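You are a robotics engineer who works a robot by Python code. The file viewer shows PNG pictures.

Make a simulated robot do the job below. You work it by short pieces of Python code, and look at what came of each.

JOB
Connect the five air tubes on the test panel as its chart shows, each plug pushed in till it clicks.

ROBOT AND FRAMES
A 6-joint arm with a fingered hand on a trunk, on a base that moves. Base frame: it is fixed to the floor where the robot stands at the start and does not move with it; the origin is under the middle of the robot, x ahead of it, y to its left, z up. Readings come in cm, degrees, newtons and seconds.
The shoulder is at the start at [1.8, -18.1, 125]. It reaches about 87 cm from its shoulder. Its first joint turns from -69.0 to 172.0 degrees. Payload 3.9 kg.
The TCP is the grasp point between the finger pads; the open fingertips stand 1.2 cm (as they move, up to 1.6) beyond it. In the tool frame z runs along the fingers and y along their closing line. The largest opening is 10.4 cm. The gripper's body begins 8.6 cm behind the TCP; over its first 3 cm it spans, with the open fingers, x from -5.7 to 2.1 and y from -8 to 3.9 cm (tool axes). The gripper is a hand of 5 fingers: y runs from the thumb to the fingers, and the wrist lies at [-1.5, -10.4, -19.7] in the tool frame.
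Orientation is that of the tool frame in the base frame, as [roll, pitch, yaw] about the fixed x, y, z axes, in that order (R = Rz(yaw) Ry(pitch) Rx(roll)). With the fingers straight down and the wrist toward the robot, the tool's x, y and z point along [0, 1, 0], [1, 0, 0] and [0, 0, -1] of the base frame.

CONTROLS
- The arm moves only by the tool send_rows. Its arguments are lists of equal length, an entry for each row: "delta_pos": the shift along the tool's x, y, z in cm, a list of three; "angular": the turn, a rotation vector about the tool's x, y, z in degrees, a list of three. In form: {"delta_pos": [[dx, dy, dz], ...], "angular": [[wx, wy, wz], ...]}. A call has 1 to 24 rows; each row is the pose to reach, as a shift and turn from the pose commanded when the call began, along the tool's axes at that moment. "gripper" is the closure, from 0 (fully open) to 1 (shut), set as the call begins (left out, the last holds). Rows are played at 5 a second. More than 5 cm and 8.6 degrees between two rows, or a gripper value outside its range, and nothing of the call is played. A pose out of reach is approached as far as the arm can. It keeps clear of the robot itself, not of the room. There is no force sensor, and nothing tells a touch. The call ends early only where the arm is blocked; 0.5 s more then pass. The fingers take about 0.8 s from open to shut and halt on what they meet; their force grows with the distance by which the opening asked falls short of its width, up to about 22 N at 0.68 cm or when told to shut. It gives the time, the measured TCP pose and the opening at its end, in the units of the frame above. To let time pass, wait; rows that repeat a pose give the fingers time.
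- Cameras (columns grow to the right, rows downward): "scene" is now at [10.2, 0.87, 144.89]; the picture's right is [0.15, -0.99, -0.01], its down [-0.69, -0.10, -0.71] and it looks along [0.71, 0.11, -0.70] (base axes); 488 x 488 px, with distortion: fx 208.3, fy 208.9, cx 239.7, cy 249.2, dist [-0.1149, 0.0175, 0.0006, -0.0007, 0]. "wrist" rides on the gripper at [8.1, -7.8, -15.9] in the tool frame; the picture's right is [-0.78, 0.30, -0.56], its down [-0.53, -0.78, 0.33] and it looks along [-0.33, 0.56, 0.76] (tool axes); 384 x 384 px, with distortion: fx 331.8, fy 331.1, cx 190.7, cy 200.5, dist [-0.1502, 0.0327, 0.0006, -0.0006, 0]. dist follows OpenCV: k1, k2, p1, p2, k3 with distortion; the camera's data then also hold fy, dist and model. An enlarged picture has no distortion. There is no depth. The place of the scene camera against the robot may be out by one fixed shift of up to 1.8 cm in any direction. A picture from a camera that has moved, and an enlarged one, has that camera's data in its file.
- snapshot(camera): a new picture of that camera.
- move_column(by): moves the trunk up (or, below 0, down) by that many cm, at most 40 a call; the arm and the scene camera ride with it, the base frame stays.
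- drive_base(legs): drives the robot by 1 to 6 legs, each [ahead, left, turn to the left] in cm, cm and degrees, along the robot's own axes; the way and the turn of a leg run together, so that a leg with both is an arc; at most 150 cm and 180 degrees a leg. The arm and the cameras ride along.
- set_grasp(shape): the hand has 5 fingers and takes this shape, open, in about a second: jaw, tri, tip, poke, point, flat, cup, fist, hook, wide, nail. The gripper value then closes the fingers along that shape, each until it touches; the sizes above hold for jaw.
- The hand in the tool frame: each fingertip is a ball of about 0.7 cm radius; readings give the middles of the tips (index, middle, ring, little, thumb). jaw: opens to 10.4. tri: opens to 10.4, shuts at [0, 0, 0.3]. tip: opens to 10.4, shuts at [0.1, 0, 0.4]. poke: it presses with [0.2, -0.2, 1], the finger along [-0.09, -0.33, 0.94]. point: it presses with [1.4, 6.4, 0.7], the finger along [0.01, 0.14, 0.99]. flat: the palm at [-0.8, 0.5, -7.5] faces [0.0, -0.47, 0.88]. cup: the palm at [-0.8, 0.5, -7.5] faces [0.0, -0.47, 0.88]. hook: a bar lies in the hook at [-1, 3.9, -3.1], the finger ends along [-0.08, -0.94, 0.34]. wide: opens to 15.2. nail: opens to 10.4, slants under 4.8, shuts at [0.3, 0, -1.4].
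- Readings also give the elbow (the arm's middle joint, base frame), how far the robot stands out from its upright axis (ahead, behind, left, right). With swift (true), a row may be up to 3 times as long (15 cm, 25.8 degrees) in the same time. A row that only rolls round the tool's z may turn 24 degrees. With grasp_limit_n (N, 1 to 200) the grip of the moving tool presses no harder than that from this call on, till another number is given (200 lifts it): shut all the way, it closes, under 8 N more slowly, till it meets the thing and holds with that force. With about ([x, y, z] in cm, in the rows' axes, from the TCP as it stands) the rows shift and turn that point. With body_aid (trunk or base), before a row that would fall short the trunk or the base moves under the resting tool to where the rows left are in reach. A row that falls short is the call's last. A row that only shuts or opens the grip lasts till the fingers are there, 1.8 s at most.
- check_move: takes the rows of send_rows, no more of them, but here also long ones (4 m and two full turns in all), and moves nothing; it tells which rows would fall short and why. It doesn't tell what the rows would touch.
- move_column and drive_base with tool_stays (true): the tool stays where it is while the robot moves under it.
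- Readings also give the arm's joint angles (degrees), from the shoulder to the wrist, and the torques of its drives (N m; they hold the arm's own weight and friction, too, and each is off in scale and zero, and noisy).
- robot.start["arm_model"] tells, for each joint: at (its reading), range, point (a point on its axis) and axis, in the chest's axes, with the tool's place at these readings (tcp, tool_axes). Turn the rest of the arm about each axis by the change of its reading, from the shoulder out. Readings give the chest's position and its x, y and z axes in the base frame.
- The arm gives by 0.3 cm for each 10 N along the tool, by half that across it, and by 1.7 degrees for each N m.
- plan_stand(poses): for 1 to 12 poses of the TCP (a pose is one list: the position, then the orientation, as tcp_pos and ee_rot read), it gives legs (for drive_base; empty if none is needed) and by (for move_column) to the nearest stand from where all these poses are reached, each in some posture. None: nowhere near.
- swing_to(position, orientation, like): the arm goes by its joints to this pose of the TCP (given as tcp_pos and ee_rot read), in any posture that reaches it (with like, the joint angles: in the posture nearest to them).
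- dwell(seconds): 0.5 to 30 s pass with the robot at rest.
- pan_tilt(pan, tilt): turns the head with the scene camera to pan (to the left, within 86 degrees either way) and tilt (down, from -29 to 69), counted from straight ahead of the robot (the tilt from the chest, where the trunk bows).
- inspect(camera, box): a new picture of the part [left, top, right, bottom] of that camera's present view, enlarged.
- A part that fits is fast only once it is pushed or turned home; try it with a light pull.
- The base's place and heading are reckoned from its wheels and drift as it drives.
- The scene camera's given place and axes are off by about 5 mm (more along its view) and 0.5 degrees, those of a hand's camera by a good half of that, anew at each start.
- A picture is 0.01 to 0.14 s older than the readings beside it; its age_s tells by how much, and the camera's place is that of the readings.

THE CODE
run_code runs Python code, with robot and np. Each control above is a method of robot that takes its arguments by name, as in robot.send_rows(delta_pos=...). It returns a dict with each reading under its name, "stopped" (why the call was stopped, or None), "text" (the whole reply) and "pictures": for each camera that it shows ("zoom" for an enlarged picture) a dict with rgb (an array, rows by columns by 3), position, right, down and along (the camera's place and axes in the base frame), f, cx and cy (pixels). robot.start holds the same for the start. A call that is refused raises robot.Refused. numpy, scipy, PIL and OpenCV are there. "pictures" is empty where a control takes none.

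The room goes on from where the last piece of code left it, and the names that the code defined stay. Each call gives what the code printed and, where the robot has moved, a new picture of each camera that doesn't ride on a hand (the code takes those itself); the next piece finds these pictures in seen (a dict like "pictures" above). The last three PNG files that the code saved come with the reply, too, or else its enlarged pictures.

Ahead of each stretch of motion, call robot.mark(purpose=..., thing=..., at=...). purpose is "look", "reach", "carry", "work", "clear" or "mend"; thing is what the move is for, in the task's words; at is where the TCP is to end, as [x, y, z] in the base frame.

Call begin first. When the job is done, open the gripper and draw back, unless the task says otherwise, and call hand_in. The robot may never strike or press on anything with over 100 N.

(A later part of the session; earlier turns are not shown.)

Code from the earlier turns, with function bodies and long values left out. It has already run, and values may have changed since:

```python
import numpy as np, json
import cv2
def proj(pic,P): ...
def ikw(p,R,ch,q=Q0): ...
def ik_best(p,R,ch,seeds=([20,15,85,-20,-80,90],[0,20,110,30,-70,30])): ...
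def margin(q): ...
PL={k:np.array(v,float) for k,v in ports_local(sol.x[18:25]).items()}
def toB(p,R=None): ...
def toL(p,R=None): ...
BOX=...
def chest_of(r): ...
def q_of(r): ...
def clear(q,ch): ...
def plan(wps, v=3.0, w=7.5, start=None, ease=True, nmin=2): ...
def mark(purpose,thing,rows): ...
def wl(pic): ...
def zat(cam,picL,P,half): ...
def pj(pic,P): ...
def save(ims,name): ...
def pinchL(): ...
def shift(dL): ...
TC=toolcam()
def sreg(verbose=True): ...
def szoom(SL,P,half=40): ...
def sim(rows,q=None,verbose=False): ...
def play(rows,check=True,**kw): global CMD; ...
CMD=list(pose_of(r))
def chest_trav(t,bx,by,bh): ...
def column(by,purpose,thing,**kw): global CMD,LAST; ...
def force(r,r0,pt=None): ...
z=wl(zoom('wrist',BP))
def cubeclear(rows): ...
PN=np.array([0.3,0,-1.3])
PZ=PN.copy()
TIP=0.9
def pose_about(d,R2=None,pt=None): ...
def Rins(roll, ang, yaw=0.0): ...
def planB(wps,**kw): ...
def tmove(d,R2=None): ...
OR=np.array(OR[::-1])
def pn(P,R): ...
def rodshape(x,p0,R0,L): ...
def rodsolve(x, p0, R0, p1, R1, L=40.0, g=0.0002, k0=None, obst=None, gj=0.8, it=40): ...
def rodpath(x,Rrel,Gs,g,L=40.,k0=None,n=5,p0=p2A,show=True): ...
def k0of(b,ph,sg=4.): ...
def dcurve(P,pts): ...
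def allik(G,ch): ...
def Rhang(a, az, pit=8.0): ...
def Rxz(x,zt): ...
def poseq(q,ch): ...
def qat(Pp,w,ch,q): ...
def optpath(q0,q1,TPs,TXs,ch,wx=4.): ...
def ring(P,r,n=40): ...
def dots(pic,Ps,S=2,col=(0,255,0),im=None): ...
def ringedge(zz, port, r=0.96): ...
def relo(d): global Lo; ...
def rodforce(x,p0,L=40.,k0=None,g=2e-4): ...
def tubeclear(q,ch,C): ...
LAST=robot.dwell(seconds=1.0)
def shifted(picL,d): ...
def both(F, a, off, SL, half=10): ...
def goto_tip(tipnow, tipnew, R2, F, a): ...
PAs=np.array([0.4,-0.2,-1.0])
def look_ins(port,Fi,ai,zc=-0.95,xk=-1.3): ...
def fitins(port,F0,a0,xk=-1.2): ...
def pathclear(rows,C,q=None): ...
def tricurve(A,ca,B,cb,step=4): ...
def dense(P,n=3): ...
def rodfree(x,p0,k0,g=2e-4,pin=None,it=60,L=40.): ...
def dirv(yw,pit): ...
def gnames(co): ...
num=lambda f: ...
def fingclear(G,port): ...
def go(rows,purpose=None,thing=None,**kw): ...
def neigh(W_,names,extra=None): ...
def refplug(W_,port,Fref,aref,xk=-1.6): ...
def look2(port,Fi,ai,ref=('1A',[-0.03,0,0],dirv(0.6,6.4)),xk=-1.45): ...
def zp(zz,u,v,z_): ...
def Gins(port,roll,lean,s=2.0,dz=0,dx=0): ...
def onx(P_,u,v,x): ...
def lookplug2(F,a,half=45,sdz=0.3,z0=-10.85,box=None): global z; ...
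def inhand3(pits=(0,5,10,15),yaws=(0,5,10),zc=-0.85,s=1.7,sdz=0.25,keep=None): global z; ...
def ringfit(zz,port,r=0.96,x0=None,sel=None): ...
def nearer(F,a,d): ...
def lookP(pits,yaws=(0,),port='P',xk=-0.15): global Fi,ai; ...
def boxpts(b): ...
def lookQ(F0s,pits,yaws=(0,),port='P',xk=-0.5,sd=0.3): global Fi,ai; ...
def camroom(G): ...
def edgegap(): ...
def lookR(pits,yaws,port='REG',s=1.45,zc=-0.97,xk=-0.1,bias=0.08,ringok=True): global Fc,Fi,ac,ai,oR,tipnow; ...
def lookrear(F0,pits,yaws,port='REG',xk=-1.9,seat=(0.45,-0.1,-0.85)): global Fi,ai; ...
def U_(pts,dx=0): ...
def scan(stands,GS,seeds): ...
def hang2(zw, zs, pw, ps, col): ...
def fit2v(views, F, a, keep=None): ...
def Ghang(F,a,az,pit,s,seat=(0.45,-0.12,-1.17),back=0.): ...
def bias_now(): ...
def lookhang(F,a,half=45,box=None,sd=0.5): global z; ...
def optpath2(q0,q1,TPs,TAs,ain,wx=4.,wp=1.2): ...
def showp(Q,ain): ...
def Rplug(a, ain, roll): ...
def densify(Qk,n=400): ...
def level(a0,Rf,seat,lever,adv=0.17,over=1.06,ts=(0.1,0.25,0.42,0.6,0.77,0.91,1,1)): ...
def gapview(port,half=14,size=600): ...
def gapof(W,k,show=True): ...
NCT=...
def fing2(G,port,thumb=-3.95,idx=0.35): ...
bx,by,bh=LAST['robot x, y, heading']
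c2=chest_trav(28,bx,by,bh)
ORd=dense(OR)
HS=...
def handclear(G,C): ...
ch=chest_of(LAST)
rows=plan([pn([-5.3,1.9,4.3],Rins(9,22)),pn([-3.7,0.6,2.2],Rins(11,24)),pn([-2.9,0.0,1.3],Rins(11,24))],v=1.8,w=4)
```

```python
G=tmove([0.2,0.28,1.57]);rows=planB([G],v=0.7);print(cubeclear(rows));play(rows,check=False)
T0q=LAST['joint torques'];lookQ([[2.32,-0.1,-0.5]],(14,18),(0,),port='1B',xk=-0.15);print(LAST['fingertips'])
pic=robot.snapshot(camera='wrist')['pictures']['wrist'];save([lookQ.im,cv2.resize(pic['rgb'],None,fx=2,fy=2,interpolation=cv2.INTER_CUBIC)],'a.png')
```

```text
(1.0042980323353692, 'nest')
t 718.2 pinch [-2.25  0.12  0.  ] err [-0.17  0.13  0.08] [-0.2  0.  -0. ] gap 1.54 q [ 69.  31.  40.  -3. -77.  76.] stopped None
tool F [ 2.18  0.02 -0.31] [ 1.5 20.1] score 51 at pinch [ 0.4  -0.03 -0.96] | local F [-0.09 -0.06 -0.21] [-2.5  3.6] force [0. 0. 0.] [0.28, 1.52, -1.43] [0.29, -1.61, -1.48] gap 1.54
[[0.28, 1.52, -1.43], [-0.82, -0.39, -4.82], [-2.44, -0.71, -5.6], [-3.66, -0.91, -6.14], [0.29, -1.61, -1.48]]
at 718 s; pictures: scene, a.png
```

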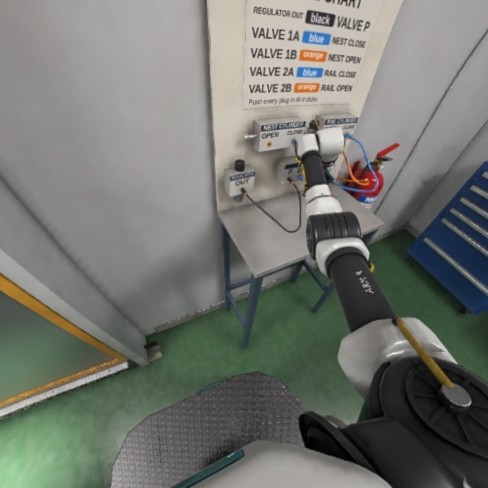

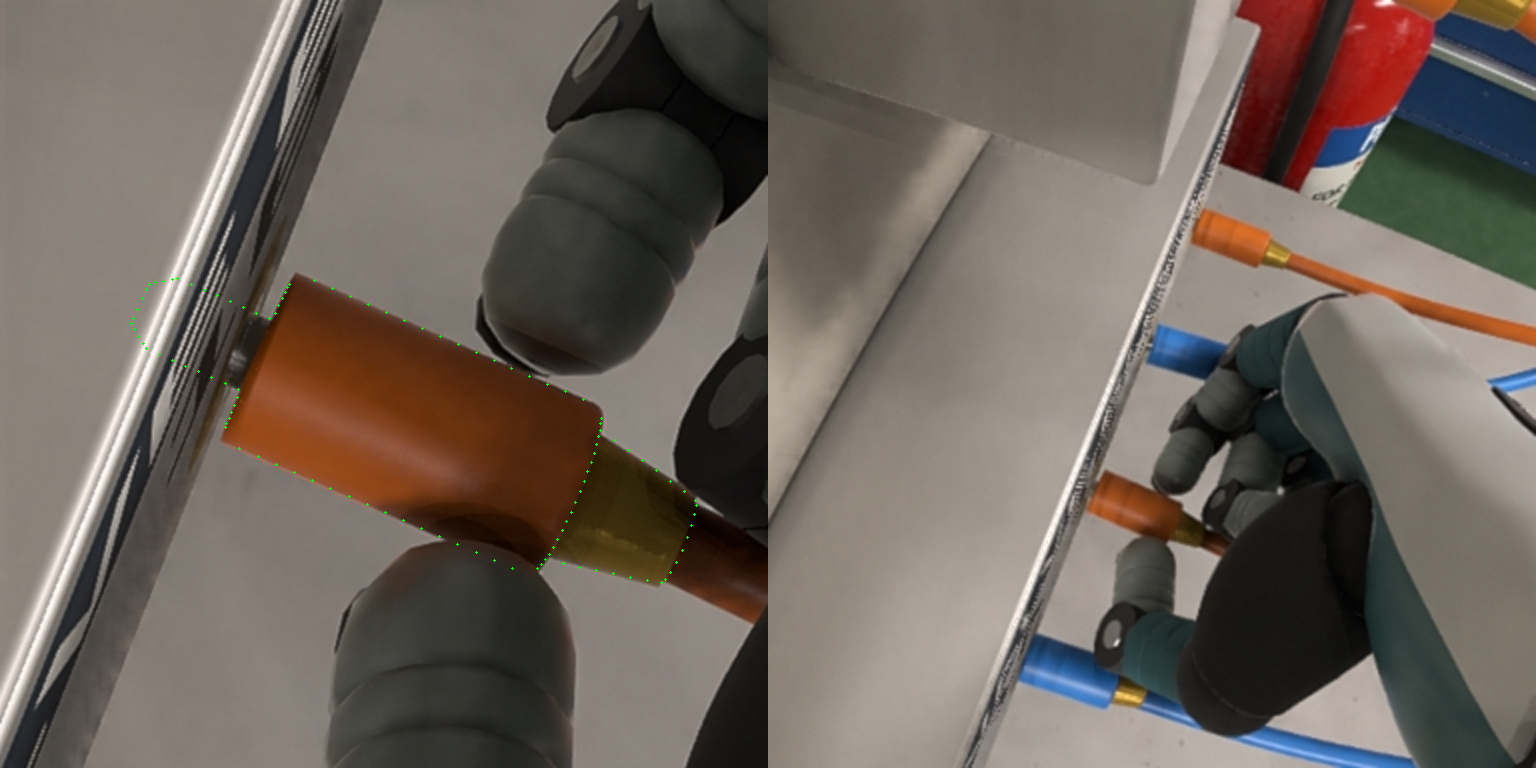

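```python
G=tmove([0,0.03,0.09]);play([G,G,G],check=False,gripper=1.0,grasp_limit_n=18);print(LAST['fingertips']);ims=[gapview('1B',20,480)]
mark('work','orange air tube plug into 1B',[shift([0.8,0,0.2])]);SEAT=np.array([0.42,-0.05,-1.02])
for d,l in (([0.25,-0.03,0.2],24.2),([0.28,0.03,0.03],24.5),([0.28,0.04,0],24.8)):
    G=toB(*pose_about(d,Rins(11,l),SEAT));play([G,G],check=False);f_=force(LAST,T0q)[0];print('   force',f_,LAST['fingertips'][0],LAST['fingertips'][4]);ims.append(gapview('1B',20,480))
save(ims,'b.png');lookrear(1.75,(20,24),(-3,1),port='1B',xk=-0.3,seat=(0.45,-0.05,-1.0))
```

```text
t 719.9 pinch [-2.27 -0.08 -0.27] err [-0.22 -0.05 -0.1 ] [ 0.  -0.1 -0.2] gap 0.72 q [ 69.  31.  39.  -3. -77.  76.] stopped None
[[0.81, 0.84, -1.47], [-0.83, -0.35, -5.63], [-2.46, -0.67, -6.32], [-3.62, -0.67, -6.89], [0.28, -1.2, -1.64]]
camera x -0.69
t 720.5 pinch [-1.97  0.1  -0.13] err [-0.18  0.17 -0.16] [ 0.   0.1 -0.1] gap 0.66 q [ 70.  31.  38.  -4. -76.  76.] stopped None
   force [0.7 1.5 2.3] [0.5, 0.97, -1.37] [0.15, -1.13, -1.62]
camera x -0.49
t 721.0 pinch [-1.78 -0.04 -0.13] err [-0.27 -0.01 -0.19] [ 0.   0.1 -0.2] gap 0.65 q [ 71.  31.  37.  -4. -76.  76.] stopped None
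   force [4.2 1.3 3.6] [0.5, 0.97, -1.37] [0.1, -1.19, -1.56]
camera x -0.61
t 721.7 pinch [-1.77 -0.09 -0.05] err [-0.54 -0.1  -0.11] [-0.1  0.4 -0.3] gap 0.66 q [ 72.  30.  35.  -5. -75.  76.] stopped None
   force [9.8 0.6 1.7] [0.5, 0.97, -1.37] [0.1, -1.19, -1.56]
camera x -0.41
   [ 1.89 -0.09 -0.42] [-5. 25.] 42.8
   [ 1.89 -0.09 -0.42] [-5. 25.] 42.8
   [ 1.89 -0.09 -0.42] [-5. 25.] 42.8
seat [ 0.45  0.03 -1.09] | local F [-0.05  0.04 -0.07] tip [ 0.85  0.1  -0.07] [4.  0.1] force [9.8 0.6 1.7] [0.5, 0.97, -1.37] [0.1, -1.19, -1.56]
at 722 s; pictures: scene, b.png, a.png
```

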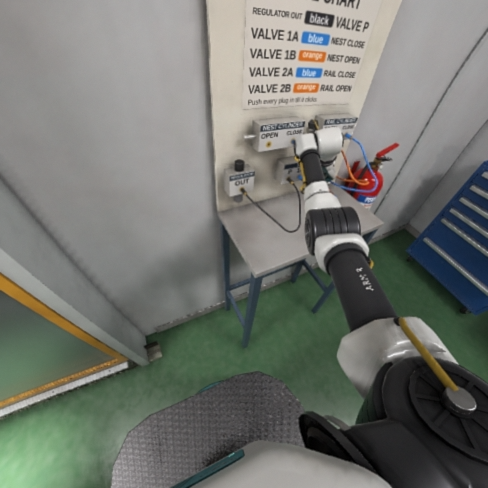

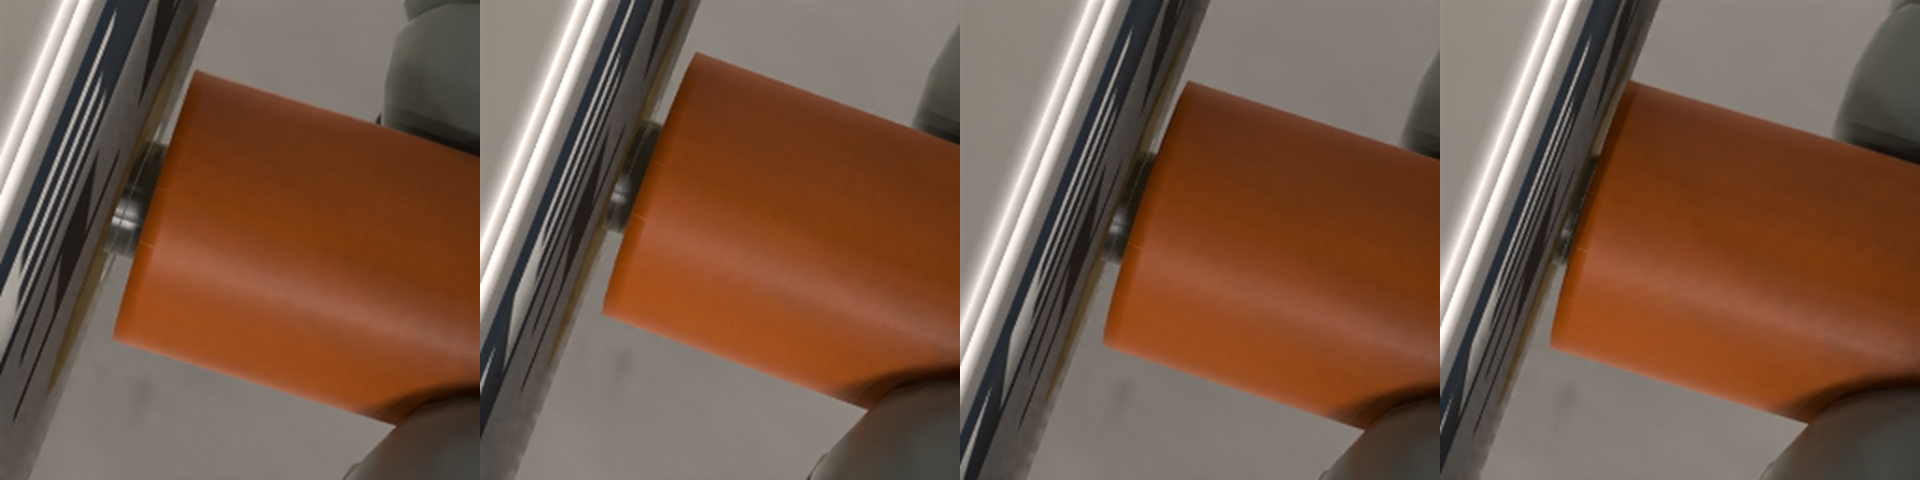

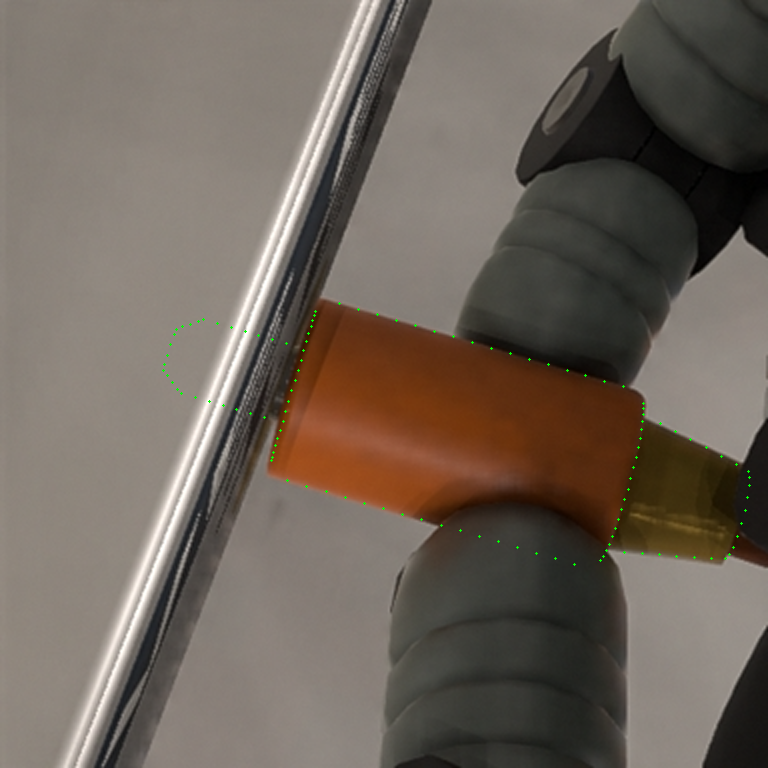

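```python
ims=[]
for d,l in (([0.25,0.17,0.03],25.0),([-0.85,-0.05,0],24.2),([-0.3,-0.04,0],24.0),([-0.25,-0.04,0],23.7),([-0.25,-0.02,0],23.4)):
    G=toB(*pose_about(d,Rins(11,l),SEAT));play([G,G],check=False);f_=force(LAST,T0q)[0];print('   force',f_,LAST['fingertips'][0],LAST['fingertips'][4]);ims.append(gapview('1B',20,390))
    if f_[0]<-9.5: break
save(ims,'b.png')
```

```text
t 722.2 pinch [-1.73 -0.11 -0.07] err [-0.74 -0.3  -0.16] [-0.   0.2 -0.7] gap 0.67 q [ 72.  30.  35.  -5. -74.  77.] stopped None
   force [12.2  2.4  2.4] [0.5, 0.97, -1.37] [-0.06, -1.22, -1.59]
camera x -0.46
t 722.7 pinch [-1.84  0.   -0.16] err [-0.   -0.13 -0.25] [-0.1 -0.1 -0.1] gap 0.67 q [ 70.  31.  39.  -4. -76.  76.] stopped None
   force [1.3 4.2 1.4] [0.5, 0.97, -1.37] [0.11, -1.15, -1.64]
camera x -0.44
t 723.2 pinch [-1.98  0.25 -0.1 ] err [ 0.16  0.17 -0.19] [ 0.2 -0.4  0.1] gap 0.67 q [ 69.  31.  40.  -3. -78.  76.] stopped None
   force [-6.2  4.3  2.4] [0.5, 0.97, -1.37] [0.16, -1.16, -1.51]
camera x -0.48
t 723.9 pinch [-2.05  0.23 -0.17] err [ 0.33  0.19 -0.26] [0.1 0.  0.2] gap 0.61 q [ 69.  31.  41.  -3. -78.  75.] stopped None
   force [-13.3   4.6   3.4] [0.34, 0.98, -1.38] [0.34, -1.14, -1.45]
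camera x -0.47
at 724 s; pictures: scene, b.png
```

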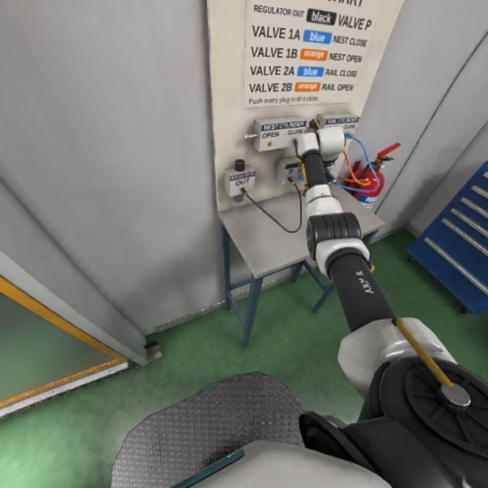

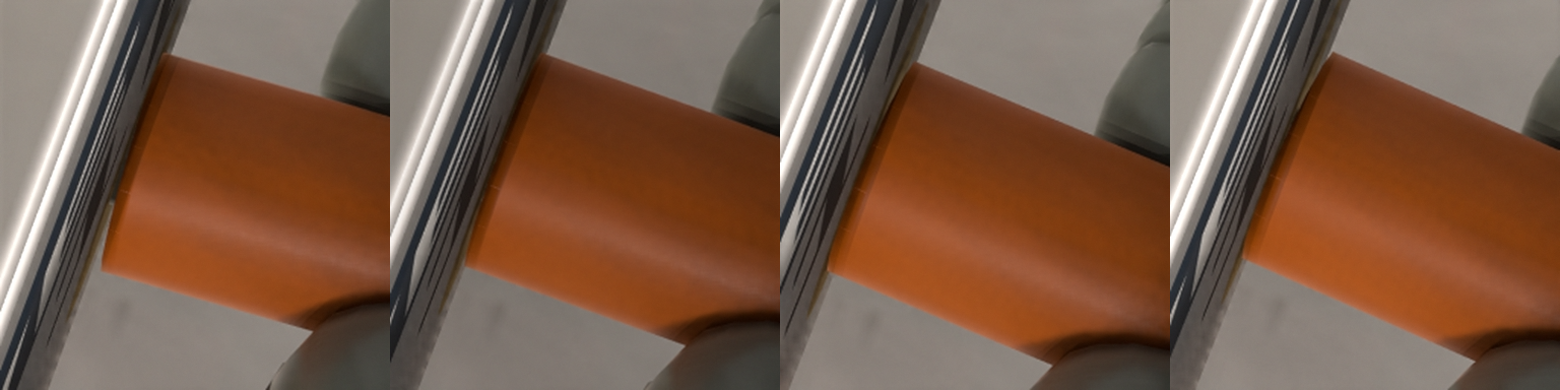

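```python
def gapsheet(names,half=1.1):
    pic=robot.snapshot(camera='wrist')['pictures']['wrist'];W=wl(pic);ims=[];print('camera',W['position'].round(1))
    for k in names:
        u=proj(W,PL[k])[0]
        if not(0<u[0]<384 and 0<u[1]<384) or (PL[k]-W['position'])@W['along']<3: print(k,'out of view');continue
        D=(PL[k]-W['position'])@W['along'];q=wl(zat('wrist',W,PL[k]+[-0.3,0,0],int(round(332*1.5/D))));v=PL[k]-W['position'];v/=np.linalg.norm(v);e=np.cross(v,[1,0,0]);e/=np.linalg.norm(e);n=np.cross(e,v)
        s=np.linspace(-0.5,0.9,350);t=np.linspace(-1.1,1.1,550);P_=PL[k]-s[None,:,None]*n+t[:,None,None]*e;U=pj(q,P_.reshape(-1,3)).reshape(550,350,2).astype(np.float32)
        im=cv2.remap(q['rgb'],U[...,0],U[...,1],cv2.INTER_CUBIC).copy();im[:12,::25]=255;cv2.putText(im,k,(280,40),0,1,(255,255,255),2);ims.append(im);print(k,'angle %.1f'%np.degrees(np.arcsin(v[0])))
    return ims
save(gapsheet(('1A','1B','2A','2B','RO','RC')),'a.png')
```

```text
camera [-0.5  4.4 17.9]
1A angle 1.5
1B angle 1.4
2A angle 1.3
2B angle 1.2
RO out of view
RC out of view
at 724 s; pictures: a.png
```

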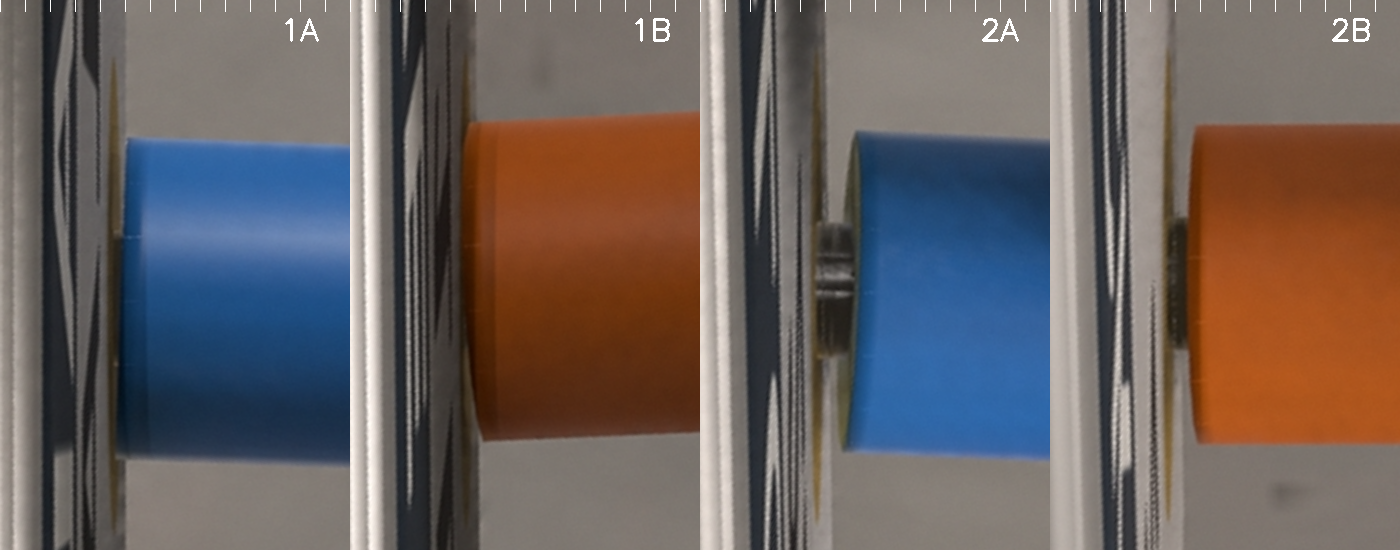

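```python
import inspect as _i
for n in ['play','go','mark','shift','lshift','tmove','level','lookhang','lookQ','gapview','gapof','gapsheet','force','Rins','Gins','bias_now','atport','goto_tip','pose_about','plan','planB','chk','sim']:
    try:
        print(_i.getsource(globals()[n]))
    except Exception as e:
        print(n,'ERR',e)
```

```text
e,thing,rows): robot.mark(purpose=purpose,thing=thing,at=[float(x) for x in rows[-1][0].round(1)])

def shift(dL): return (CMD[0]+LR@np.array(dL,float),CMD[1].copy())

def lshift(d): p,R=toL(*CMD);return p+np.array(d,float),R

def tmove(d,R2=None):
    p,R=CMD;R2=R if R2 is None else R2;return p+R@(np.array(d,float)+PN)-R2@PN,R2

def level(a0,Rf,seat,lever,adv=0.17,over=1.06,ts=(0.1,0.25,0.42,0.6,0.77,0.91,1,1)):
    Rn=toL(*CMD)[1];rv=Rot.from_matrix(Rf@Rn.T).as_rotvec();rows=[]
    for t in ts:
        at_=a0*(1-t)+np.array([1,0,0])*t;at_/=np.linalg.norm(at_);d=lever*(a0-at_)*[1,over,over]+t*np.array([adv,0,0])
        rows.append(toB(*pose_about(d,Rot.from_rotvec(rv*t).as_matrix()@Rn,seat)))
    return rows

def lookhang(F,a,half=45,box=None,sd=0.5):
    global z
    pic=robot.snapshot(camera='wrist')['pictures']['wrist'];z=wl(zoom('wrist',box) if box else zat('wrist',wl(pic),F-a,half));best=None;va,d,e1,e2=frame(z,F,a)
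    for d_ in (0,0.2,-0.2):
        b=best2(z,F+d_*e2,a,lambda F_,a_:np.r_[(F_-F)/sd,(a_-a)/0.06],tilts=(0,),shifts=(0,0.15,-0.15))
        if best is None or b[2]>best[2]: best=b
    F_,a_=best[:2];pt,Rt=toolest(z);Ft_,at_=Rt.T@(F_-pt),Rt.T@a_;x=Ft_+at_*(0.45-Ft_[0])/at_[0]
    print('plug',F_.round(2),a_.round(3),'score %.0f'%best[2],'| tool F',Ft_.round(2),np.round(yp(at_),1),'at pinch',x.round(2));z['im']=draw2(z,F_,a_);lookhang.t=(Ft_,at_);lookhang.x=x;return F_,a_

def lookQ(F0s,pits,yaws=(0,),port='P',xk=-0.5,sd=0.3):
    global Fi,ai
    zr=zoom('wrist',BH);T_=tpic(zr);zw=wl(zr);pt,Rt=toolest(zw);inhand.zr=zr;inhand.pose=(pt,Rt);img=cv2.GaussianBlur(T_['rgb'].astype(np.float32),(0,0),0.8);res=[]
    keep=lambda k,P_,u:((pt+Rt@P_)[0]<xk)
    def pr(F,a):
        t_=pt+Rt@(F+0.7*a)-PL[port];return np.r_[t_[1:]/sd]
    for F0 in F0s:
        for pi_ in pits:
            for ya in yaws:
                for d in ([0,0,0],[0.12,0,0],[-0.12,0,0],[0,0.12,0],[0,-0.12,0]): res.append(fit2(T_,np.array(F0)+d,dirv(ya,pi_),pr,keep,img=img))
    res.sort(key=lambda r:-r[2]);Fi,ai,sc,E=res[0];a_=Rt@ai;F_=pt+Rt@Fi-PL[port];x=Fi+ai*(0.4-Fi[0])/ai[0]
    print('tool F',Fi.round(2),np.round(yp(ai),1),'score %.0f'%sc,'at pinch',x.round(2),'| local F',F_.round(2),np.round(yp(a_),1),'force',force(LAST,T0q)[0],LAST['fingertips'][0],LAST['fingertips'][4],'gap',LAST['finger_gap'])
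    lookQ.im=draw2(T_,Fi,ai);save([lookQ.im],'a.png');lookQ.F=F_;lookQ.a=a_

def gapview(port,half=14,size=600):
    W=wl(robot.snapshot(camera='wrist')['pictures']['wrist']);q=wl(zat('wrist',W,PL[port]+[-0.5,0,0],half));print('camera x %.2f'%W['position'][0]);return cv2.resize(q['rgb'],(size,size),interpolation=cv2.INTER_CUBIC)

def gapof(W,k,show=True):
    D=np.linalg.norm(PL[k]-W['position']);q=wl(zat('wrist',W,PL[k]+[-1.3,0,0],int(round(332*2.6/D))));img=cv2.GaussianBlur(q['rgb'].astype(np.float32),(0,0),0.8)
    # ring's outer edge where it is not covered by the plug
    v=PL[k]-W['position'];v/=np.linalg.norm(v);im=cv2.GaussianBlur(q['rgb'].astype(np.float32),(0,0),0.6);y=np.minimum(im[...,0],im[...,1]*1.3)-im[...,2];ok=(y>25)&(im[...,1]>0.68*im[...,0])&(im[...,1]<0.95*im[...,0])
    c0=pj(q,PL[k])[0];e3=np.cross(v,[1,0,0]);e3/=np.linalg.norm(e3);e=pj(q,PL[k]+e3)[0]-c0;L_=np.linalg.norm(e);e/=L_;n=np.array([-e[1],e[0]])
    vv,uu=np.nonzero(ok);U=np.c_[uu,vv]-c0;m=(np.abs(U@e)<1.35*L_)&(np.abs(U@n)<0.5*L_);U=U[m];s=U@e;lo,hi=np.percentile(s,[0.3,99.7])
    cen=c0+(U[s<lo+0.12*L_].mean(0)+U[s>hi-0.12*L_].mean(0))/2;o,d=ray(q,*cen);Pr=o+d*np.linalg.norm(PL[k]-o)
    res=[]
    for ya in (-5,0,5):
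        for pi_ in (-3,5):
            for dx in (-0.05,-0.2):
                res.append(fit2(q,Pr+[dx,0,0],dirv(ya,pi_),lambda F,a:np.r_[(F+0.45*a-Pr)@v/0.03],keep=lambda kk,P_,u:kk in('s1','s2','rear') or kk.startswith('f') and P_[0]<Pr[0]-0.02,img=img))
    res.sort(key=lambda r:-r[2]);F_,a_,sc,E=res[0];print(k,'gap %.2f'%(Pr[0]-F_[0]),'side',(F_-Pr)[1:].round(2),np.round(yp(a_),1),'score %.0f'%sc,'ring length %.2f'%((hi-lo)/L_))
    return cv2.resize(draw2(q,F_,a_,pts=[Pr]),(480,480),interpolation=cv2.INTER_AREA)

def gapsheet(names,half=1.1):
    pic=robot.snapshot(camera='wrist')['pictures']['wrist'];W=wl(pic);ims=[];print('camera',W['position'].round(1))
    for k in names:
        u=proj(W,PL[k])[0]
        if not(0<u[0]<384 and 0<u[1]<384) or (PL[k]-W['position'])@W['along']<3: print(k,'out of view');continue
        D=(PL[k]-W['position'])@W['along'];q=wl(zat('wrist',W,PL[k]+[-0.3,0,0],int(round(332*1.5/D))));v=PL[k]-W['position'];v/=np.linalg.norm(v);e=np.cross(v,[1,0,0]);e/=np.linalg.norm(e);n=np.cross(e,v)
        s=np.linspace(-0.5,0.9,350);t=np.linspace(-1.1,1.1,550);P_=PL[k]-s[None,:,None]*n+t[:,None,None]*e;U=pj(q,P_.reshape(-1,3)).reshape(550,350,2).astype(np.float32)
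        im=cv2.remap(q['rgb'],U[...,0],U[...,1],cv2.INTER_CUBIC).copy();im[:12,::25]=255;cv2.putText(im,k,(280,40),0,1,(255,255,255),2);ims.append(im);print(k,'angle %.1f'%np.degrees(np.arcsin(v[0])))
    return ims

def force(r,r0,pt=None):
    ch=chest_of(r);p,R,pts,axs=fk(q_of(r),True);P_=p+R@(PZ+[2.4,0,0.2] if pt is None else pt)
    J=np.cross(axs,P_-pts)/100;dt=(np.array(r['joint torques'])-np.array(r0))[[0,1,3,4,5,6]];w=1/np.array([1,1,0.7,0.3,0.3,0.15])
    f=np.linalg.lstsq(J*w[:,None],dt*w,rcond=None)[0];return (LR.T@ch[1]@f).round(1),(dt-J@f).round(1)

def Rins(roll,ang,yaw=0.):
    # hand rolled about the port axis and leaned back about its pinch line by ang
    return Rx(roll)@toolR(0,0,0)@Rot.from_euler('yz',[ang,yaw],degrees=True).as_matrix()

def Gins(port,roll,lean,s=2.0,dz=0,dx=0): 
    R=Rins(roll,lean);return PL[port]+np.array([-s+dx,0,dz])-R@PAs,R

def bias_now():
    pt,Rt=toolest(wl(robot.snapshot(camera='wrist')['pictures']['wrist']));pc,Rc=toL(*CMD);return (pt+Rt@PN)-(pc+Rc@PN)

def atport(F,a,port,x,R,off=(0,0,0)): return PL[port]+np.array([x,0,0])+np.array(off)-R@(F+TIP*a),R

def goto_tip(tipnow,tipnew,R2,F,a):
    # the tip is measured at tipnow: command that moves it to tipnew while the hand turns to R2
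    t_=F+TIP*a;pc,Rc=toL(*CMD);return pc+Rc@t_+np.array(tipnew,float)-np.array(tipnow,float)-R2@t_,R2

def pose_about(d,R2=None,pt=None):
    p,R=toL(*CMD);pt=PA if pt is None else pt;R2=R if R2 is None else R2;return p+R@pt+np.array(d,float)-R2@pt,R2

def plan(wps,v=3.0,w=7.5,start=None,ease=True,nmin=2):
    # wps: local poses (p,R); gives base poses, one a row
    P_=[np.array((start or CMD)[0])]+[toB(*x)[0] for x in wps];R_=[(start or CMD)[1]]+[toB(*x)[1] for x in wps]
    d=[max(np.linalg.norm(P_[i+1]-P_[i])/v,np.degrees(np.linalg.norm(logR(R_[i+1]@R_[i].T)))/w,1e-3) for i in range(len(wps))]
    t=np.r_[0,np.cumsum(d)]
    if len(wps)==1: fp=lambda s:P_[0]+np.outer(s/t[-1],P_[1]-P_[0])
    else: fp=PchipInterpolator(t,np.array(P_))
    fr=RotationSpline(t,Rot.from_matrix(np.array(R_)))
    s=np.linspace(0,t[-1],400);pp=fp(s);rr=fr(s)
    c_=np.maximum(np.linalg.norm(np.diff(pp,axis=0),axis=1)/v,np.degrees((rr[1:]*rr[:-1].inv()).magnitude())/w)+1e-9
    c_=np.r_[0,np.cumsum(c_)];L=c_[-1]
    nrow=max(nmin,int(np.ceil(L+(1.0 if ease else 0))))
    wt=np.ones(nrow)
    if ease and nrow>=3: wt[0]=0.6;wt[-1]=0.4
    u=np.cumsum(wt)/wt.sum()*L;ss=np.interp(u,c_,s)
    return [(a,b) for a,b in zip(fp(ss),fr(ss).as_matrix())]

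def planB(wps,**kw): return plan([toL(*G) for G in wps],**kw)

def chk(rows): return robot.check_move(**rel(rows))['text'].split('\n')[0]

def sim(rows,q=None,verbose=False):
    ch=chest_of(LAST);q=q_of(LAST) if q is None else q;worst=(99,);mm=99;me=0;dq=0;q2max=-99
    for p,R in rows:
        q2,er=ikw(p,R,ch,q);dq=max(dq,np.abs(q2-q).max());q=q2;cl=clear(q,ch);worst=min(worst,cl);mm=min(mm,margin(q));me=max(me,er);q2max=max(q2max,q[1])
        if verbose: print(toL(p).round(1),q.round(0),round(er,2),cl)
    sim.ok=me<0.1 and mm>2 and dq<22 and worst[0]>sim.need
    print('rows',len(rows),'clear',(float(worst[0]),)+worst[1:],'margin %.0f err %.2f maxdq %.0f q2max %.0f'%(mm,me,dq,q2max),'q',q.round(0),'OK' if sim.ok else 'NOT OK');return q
at 724 s; pictures: none, as the robot has not moved
```

```python
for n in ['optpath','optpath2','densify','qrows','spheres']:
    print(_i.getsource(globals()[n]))
print(list(BOX.keys()));print(PN,PZ,PAs,SEAT,TIP)
print(toL(*CMD)[0]+toL(*CMD)[1]@PN, LAST['text'][:900])
ch=chest_of(LAST)
for roll in (0,3,6,10,14):
    for lean in (20,24,28):
        R=Rins(roll,lean);G=(PL['2A']+[-0.1,0,0]-R@(np.array([0.45,-0.1,-1.05])+1.95*(R.T@np.array([1,0,0]))),R)
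        q,er=ikw(*toB(*G),ch,q_of(LAST));print(roll,lean,q.round(0),round(er,2),margin(q).round(0),clear(q,ch),'1B',fing2(G,'1B'),'2B',fing2(G,'2B'),'cube %.1f'%cubeclear([toB(*G)]))
```

```text
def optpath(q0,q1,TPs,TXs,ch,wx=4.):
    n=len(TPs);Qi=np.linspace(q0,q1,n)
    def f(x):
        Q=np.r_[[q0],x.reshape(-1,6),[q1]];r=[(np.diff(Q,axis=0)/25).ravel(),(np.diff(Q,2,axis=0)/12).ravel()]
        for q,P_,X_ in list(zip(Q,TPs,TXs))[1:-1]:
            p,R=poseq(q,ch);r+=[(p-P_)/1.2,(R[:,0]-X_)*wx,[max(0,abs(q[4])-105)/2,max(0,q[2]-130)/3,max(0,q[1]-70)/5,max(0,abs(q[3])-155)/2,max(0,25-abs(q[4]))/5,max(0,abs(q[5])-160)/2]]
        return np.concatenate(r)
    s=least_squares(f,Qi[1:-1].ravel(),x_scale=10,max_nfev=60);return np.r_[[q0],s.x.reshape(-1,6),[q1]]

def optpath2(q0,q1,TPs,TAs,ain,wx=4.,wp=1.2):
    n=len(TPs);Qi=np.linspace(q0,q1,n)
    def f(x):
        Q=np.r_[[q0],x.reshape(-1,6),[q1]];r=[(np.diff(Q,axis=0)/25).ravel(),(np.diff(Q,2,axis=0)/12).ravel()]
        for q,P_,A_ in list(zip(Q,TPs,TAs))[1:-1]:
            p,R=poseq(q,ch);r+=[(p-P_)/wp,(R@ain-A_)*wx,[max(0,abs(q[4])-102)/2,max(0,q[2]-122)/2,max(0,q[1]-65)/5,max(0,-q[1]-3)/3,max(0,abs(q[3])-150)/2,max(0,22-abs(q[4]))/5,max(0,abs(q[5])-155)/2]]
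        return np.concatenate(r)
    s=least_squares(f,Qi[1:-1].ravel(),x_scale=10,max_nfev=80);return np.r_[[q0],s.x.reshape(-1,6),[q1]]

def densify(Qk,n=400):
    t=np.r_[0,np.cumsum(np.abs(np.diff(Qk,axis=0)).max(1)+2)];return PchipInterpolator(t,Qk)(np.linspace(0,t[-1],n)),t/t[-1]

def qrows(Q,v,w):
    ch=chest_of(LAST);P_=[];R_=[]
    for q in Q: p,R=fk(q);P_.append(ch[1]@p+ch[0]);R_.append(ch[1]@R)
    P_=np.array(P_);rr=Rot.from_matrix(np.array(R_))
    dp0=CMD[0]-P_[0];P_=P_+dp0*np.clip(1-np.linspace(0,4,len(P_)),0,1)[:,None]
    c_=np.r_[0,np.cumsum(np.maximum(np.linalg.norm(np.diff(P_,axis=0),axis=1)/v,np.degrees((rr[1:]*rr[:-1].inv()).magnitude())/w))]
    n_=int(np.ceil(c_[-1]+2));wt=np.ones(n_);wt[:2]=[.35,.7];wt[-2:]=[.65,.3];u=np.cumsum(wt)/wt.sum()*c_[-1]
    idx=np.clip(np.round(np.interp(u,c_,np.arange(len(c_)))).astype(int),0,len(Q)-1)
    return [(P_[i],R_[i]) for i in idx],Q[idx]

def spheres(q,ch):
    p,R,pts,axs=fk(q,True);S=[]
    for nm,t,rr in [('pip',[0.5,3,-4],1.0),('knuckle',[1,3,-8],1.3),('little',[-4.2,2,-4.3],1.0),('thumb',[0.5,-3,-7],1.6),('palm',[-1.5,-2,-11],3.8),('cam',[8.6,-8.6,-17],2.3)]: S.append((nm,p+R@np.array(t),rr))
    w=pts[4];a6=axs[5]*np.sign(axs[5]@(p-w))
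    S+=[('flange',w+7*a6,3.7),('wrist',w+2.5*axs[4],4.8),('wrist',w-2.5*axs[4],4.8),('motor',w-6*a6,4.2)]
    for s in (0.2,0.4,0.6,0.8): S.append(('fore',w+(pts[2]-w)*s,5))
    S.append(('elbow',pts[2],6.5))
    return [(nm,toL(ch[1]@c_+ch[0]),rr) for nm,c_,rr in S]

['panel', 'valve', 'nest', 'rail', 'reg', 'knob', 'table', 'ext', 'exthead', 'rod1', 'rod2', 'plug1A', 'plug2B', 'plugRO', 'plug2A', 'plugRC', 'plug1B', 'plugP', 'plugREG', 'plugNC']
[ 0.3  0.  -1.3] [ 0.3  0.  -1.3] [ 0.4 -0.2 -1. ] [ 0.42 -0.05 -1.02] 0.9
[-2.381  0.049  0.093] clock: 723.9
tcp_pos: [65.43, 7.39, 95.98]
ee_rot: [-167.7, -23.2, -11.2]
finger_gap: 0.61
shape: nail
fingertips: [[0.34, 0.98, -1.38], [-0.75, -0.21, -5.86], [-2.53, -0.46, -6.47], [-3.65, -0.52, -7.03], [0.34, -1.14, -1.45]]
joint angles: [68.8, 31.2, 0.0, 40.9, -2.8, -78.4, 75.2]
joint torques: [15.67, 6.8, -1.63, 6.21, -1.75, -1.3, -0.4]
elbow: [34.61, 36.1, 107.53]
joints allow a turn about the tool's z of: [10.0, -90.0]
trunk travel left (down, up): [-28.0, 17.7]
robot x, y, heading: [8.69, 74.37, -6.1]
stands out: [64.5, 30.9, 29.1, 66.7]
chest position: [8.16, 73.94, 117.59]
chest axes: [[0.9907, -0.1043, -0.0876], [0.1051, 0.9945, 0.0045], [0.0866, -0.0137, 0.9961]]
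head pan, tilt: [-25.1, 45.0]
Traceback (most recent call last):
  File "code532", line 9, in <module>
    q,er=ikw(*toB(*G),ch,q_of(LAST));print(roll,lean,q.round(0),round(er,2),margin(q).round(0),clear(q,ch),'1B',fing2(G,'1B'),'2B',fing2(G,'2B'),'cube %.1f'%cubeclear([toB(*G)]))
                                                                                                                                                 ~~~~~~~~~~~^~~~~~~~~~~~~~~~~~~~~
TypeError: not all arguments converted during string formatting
at 724 s; pictures: none, as the robot has not moved
```

```python
for roll in (-5,0,3,6,10,14):
    for lean in (20,24,28):
        R=Rins(roll,lean);G=(PL['2A']+[-0.1,0,0]-R@(np.array([0.45,-0.1,-1.05])+1.95*(R.T@np.array([1,0,0]))),R)
        q,er=ikw(*toB(*G),ch,q_of(LAST));print(roll,lean,q.round(0),round(er,2),margin(q).round(0),clear(q,ch),'1B',fing2(G,'1B'),'2B',fing2(G,'2B'),'cube',cubeclear([toB(*G)]))
```

```text
-5 20 [ 74.  31.  24. -21. -62.  75.] 0.0 4.0 (np.float64(-0.1), 'cam', 'rod1') 1B -0.48 2B 1.16 cube (0.22833495563481154, 'rod1')
-5 24 [ 68.  32.  34. -16. -63.  76.] 0.0 14.0 (np.float64(0.2), 'cam', 'nest') 1B -0.49 2B 1.13 cube (0.869066436853005, 'nest')
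-5 28 [ 63.  33.  41. -13. -63.  78.] 0.0 21.0 (np.float64(1.0), 'cam', 'nest') 1B -0.5 2B 0.88 cube (1.8201003921353762, 'nest')
0 20 [ 84.  31.   9. -21. -57.  75.] 0.02 -11.0 (np.float64(-0.7), 'cam', 'rod1') 1B -0.26 2B 0.83 cube (0.12508976372605396, 'rod1')
0 24 [ 73.  32.  28. -13. -63.  74.] 0.0 8.0 (np.float64(0.5), 'cam', 'rod1') 1B -0.28 2B 0.81 cube (1.158679194936906, 'rod1')
0 28 [ 67.  34.  37.  -9. -64.  76.] 0.0 17.0 (np.float64(1.2), 'pip', 'plug2B') 1B -0.3 2B 0.6 cube (2.363144122124657, 'rod1')
3 20 [ 89.  31.   2. -21. -54.  74.] 0.68 -18.0 (np.float64(0.2), 'cam', 'rod1') 1B -0.1 2B 0.63 cube (0.2558139133254776, 'rod1')
3 24 [ 77.  33.  23. -12. -62.  73.] 0.01 3.0 (np.float64(0.7), 'cam', 'rod1') 1B -0.13 2B 0.63 cube (1.3027766434664227, 'rod1')
3 28 [ 69.  34.  33.  -7. -64.  75.] 0.0 13.0 (np.float64(1.0), 'pip', 'plug2B') 1B -0.15 2B 0.44 cube (2.1165416534979475, 'rail')
6 20 [ 90.  32.   2. -18. -56.  71.] 1.22 -18.0 (np.float64(1.1), 'cam', 'rod1') 1B 0.07 2B 0.44 cube (0.465369524484802, 'rod1')
6 24 [ 85.  33.   9. -14. -57.  73.] 0.04 -11.0 (np.float64(0.4), 'cam', 'rail') 1B 0.05 2B 0.46 cube (0.8663346451554808, 'rail')
6 28 [ 73.  34.  29.  -5. -64.  74.] 0.0 9.0 (np.float64(0.8), 'pip', 'plug2B') 1B 0.02 2B 0.29 cube (1.3044059434830637, 'rail')
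10 20 [ 91.  32.   2. -13. -59.  68.] 2.95 -18.0 (np.float64(0.6), 'pip', 'plug2A') 1B 0.32 2B 0.2 cube (-0.5625759427989815, 'rail')
10 24 [ 88.  33.   5. -10. -58.  70.] 1.26 -15.0 (np.float64(0.2), 'cam', 'rail') 1B 0.29 2B 0.26 cube (-0.22958707452723826, 'rail')
10 28 [ 79.  34.  19.  -4. -62.  72.] 0.01 -1.0 (np.float64(0.3), 'cam', 'rail') 1B 0.26 2B 0.14 cube (0.816541454243439, 'rail')
14 20 [ 91.  33.   2.  -9. -62.  65.] 3.89 -18.0 (np.float64(0.3), 'pip', 'plug2A') 1B 0.58 2B -0.02 cube (-1.4577849935516216, 'rail')
14 24 [ 91.  33.   2.  -7. -59.  68.] 2.63 -18.0 (np.float64(0.3), 'cam', 'rail') 1B 0.55 2B 0.06 cube (-0.3919143456940599, 'rail')
14 28 [ 82.  35.  17.  -1. -63.  71.] 0.79 -3.0 (np.float64(0.4), 'cam', 'rail') 1B 0.52 2B -0.03 cube (0.8165414542434275, 'rail')
at 724 s; pictures: none, as the robot has not moved
```

```python
def Gre(port,roll,lean,s=1.95,up_=0,dx=0):
    R=Rins(roll,lean);return (PL[port]+[-0.1+dx,0,0]-R@(np.array([0.45,-0.1,-1.05+up_])+s*(R.T@np.array([1,0,0]))),R)
scan.v=True
GS={'2A':Gre('2A',8,26),'2B':Gre('2B',-2,24),'RC':Gre('RC',0,24)}
sd=[[q_of(LAST)]]*3
scan([(-66,60,0,28),(-66,52,0,28),(-66,48,0,28),(-66,44,0,28),(-66,48,0,35.5)],GS,sd)
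for k,G in GS.items(): print(k,cubeclear([toB(*G)]))
for roll in (-15,-10,-5,0,5): 
    G=Gre('2B',roll,24);print(roll,cubeclear([toB(*G)]),fing2(G,'2A'))
for k in BOX: print(k,np.round(BOX[k][0],1),np.round(BOX[k][1],1))
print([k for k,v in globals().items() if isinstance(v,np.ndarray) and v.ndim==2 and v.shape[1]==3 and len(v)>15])
```

```text
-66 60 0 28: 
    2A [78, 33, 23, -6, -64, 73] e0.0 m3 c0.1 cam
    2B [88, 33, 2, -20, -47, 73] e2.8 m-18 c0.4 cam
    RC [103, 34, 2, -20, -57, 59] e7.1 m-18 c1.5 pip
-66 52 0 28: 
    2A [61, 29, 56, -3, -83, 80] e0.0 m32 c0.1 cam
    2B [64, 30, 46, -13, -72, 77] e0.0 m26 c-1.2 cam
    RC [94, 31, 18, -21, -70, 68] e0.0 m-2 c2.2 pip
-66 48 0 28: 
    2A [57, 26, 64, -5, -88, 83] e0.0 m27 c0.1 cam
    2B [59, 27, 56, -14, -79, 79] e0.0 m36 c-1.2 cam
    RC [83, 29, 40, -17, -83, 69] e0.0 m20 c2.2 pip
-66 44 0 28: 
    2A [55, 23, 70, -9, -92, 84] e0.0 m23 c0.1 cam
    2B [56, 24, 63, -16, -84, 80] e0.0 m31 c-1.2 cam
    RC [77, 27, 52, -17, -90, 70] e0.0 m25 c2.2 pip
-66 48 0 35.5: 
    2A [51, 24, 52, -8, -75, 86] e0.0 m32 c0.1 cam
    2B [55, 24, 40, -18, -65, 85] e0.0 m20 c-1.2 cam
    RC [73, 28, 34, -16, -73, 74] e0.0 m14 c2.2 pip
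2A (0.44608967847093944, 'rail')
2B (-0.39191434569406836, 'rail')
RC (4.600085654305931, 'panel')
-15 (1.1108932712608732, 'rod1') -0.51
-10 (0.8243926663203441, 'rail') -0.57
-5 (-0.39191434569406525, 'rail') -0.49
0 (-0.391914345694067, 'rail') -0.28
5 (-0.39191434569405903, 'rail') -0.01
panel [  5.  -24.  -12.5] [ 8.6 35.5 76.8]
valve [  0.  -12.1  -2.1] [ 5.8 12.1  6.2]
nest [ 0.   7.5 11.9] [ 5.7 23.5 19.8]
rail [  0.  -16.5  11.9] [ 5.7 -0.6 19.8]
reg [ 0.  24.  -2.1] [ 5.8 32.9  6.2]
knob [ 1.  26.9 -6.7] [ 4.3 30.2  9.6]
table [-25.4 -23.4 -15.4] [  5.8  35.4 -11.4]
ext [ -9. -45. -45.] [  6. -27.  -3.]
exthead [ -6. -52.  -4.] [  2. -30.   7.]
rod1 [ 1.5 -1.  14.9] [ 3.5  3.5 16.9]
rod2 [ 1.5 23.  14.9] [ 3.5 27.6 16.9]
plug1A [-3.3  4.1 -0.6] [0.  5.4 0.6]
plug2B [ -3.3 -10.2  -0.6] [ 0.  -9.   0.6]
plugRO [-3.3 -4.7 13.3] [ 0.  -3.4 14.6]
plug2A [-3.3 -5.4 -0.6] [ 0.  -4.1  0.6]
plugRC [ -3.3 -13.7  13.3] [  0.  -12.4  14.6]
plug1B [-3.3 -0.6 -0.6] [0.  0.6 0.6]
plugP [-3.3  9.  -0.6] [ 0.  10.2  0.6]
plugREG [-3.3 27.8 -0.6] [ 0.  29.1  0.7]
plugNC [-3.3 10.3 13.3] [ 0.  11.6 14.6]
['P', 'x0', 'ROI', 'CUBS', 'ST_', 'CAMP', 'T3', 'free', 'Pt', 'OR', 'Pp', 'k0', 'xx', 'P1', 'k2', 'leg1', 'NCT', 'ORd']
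at 724 s; pictures: none, as the robot has not moved
```

```python
s=robot.snapshot(camera='scene')['pictures']['scene'];w=robot.snapshot(camera='wrist')['pictures']['wrist']
SL=sreg()
zz=szoom(SL,[-8,3,-3],100)
save([cv2.resize(s['rgb'],(732,732)),cv2.resize(w['rgb'],(732,732))],'a.png');save([zz['rgb']],'b.png')
```

```text
scene reg ['NO'] [ 0.02 -0.03  0.09] [0.23 0.07 0.  ] rms 0.58
at 724 s; pictures: a.png, b.png
```

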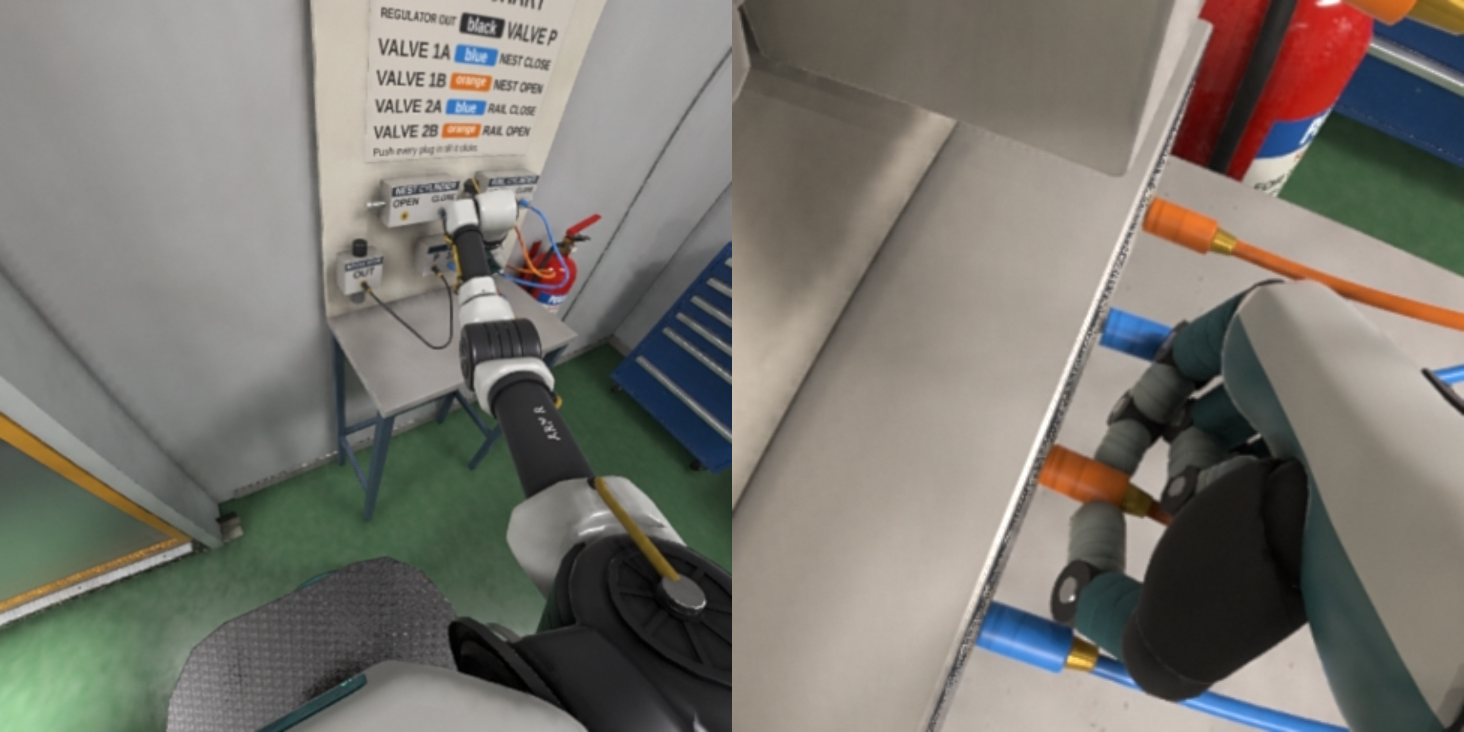

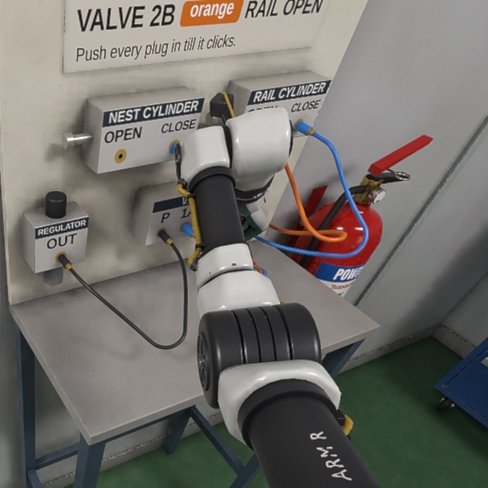

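```python
p0,R0=toL(*CMD)
r1=[shift([0.5,0,0])]*3
G1=(p0+[0.5,0,0]-R0[:,2]*1.2,R0);G2=(p0+[-0.5,0,2.7],Rins(9,25))
G2=(p0+R0@PN+[-0.6,0,2.6]-G2[1]@PN,G2[1])
rows=plan([G1,G2],start=r1[-1],v=1.0)
sim(rows);print(cubeclear(rows),[fing2(toL(*r),'1A') for r in rows])
mark('clear','orange plug in valve 1B',rows)
play(r1,check=False,gripper=0.85)
play(rows,check=False)
print(LAST['fingertips'],LAST['finger_gap'])
W=wl(robot.snapshot(camera='wrist')['pictures']['wrist']);print(W['position'].round(2))
save([cv2.resize(W['rgb'],(768,768))],'a.png')
```

```text
rows 4 clear (0.4, 'cam', 'nest') margin 17 err 0.01 maxdq 5 q2max 33 q [ 67.  33.  47.  -2. -81.  75.] OK
(1.0902990117580333, 'nest') [0.7, 1.71, 2.45, 2.74]
t 724.9 pinch [-2.07  0.09  0.  ] err [-0.19  0.04 -0.09] [-0.   0.2 -0.1] gap 1.34 q [ 70.  31.  38.  -4. -77.  75.] stopped None
t 726.3 pinch [-3.05  0.13  2.41] err [-0.08  0.08 -0.29] [ 0.2  0.2 -0.1] gap 1.52 q [ 66.  32.  48.  -3. -82.  75.] stopped None
[[0.3, 1.53, -1.3], [-0.87, -0.28, -4.94], [-2.45, -0.64, -5.67], [-3.58, -0.85, -6.37], [0.3, -1.55, -1.47]] 1.52
[-1.88  4.98 20.35]
at 726 s; pictures: scene, a.png
```

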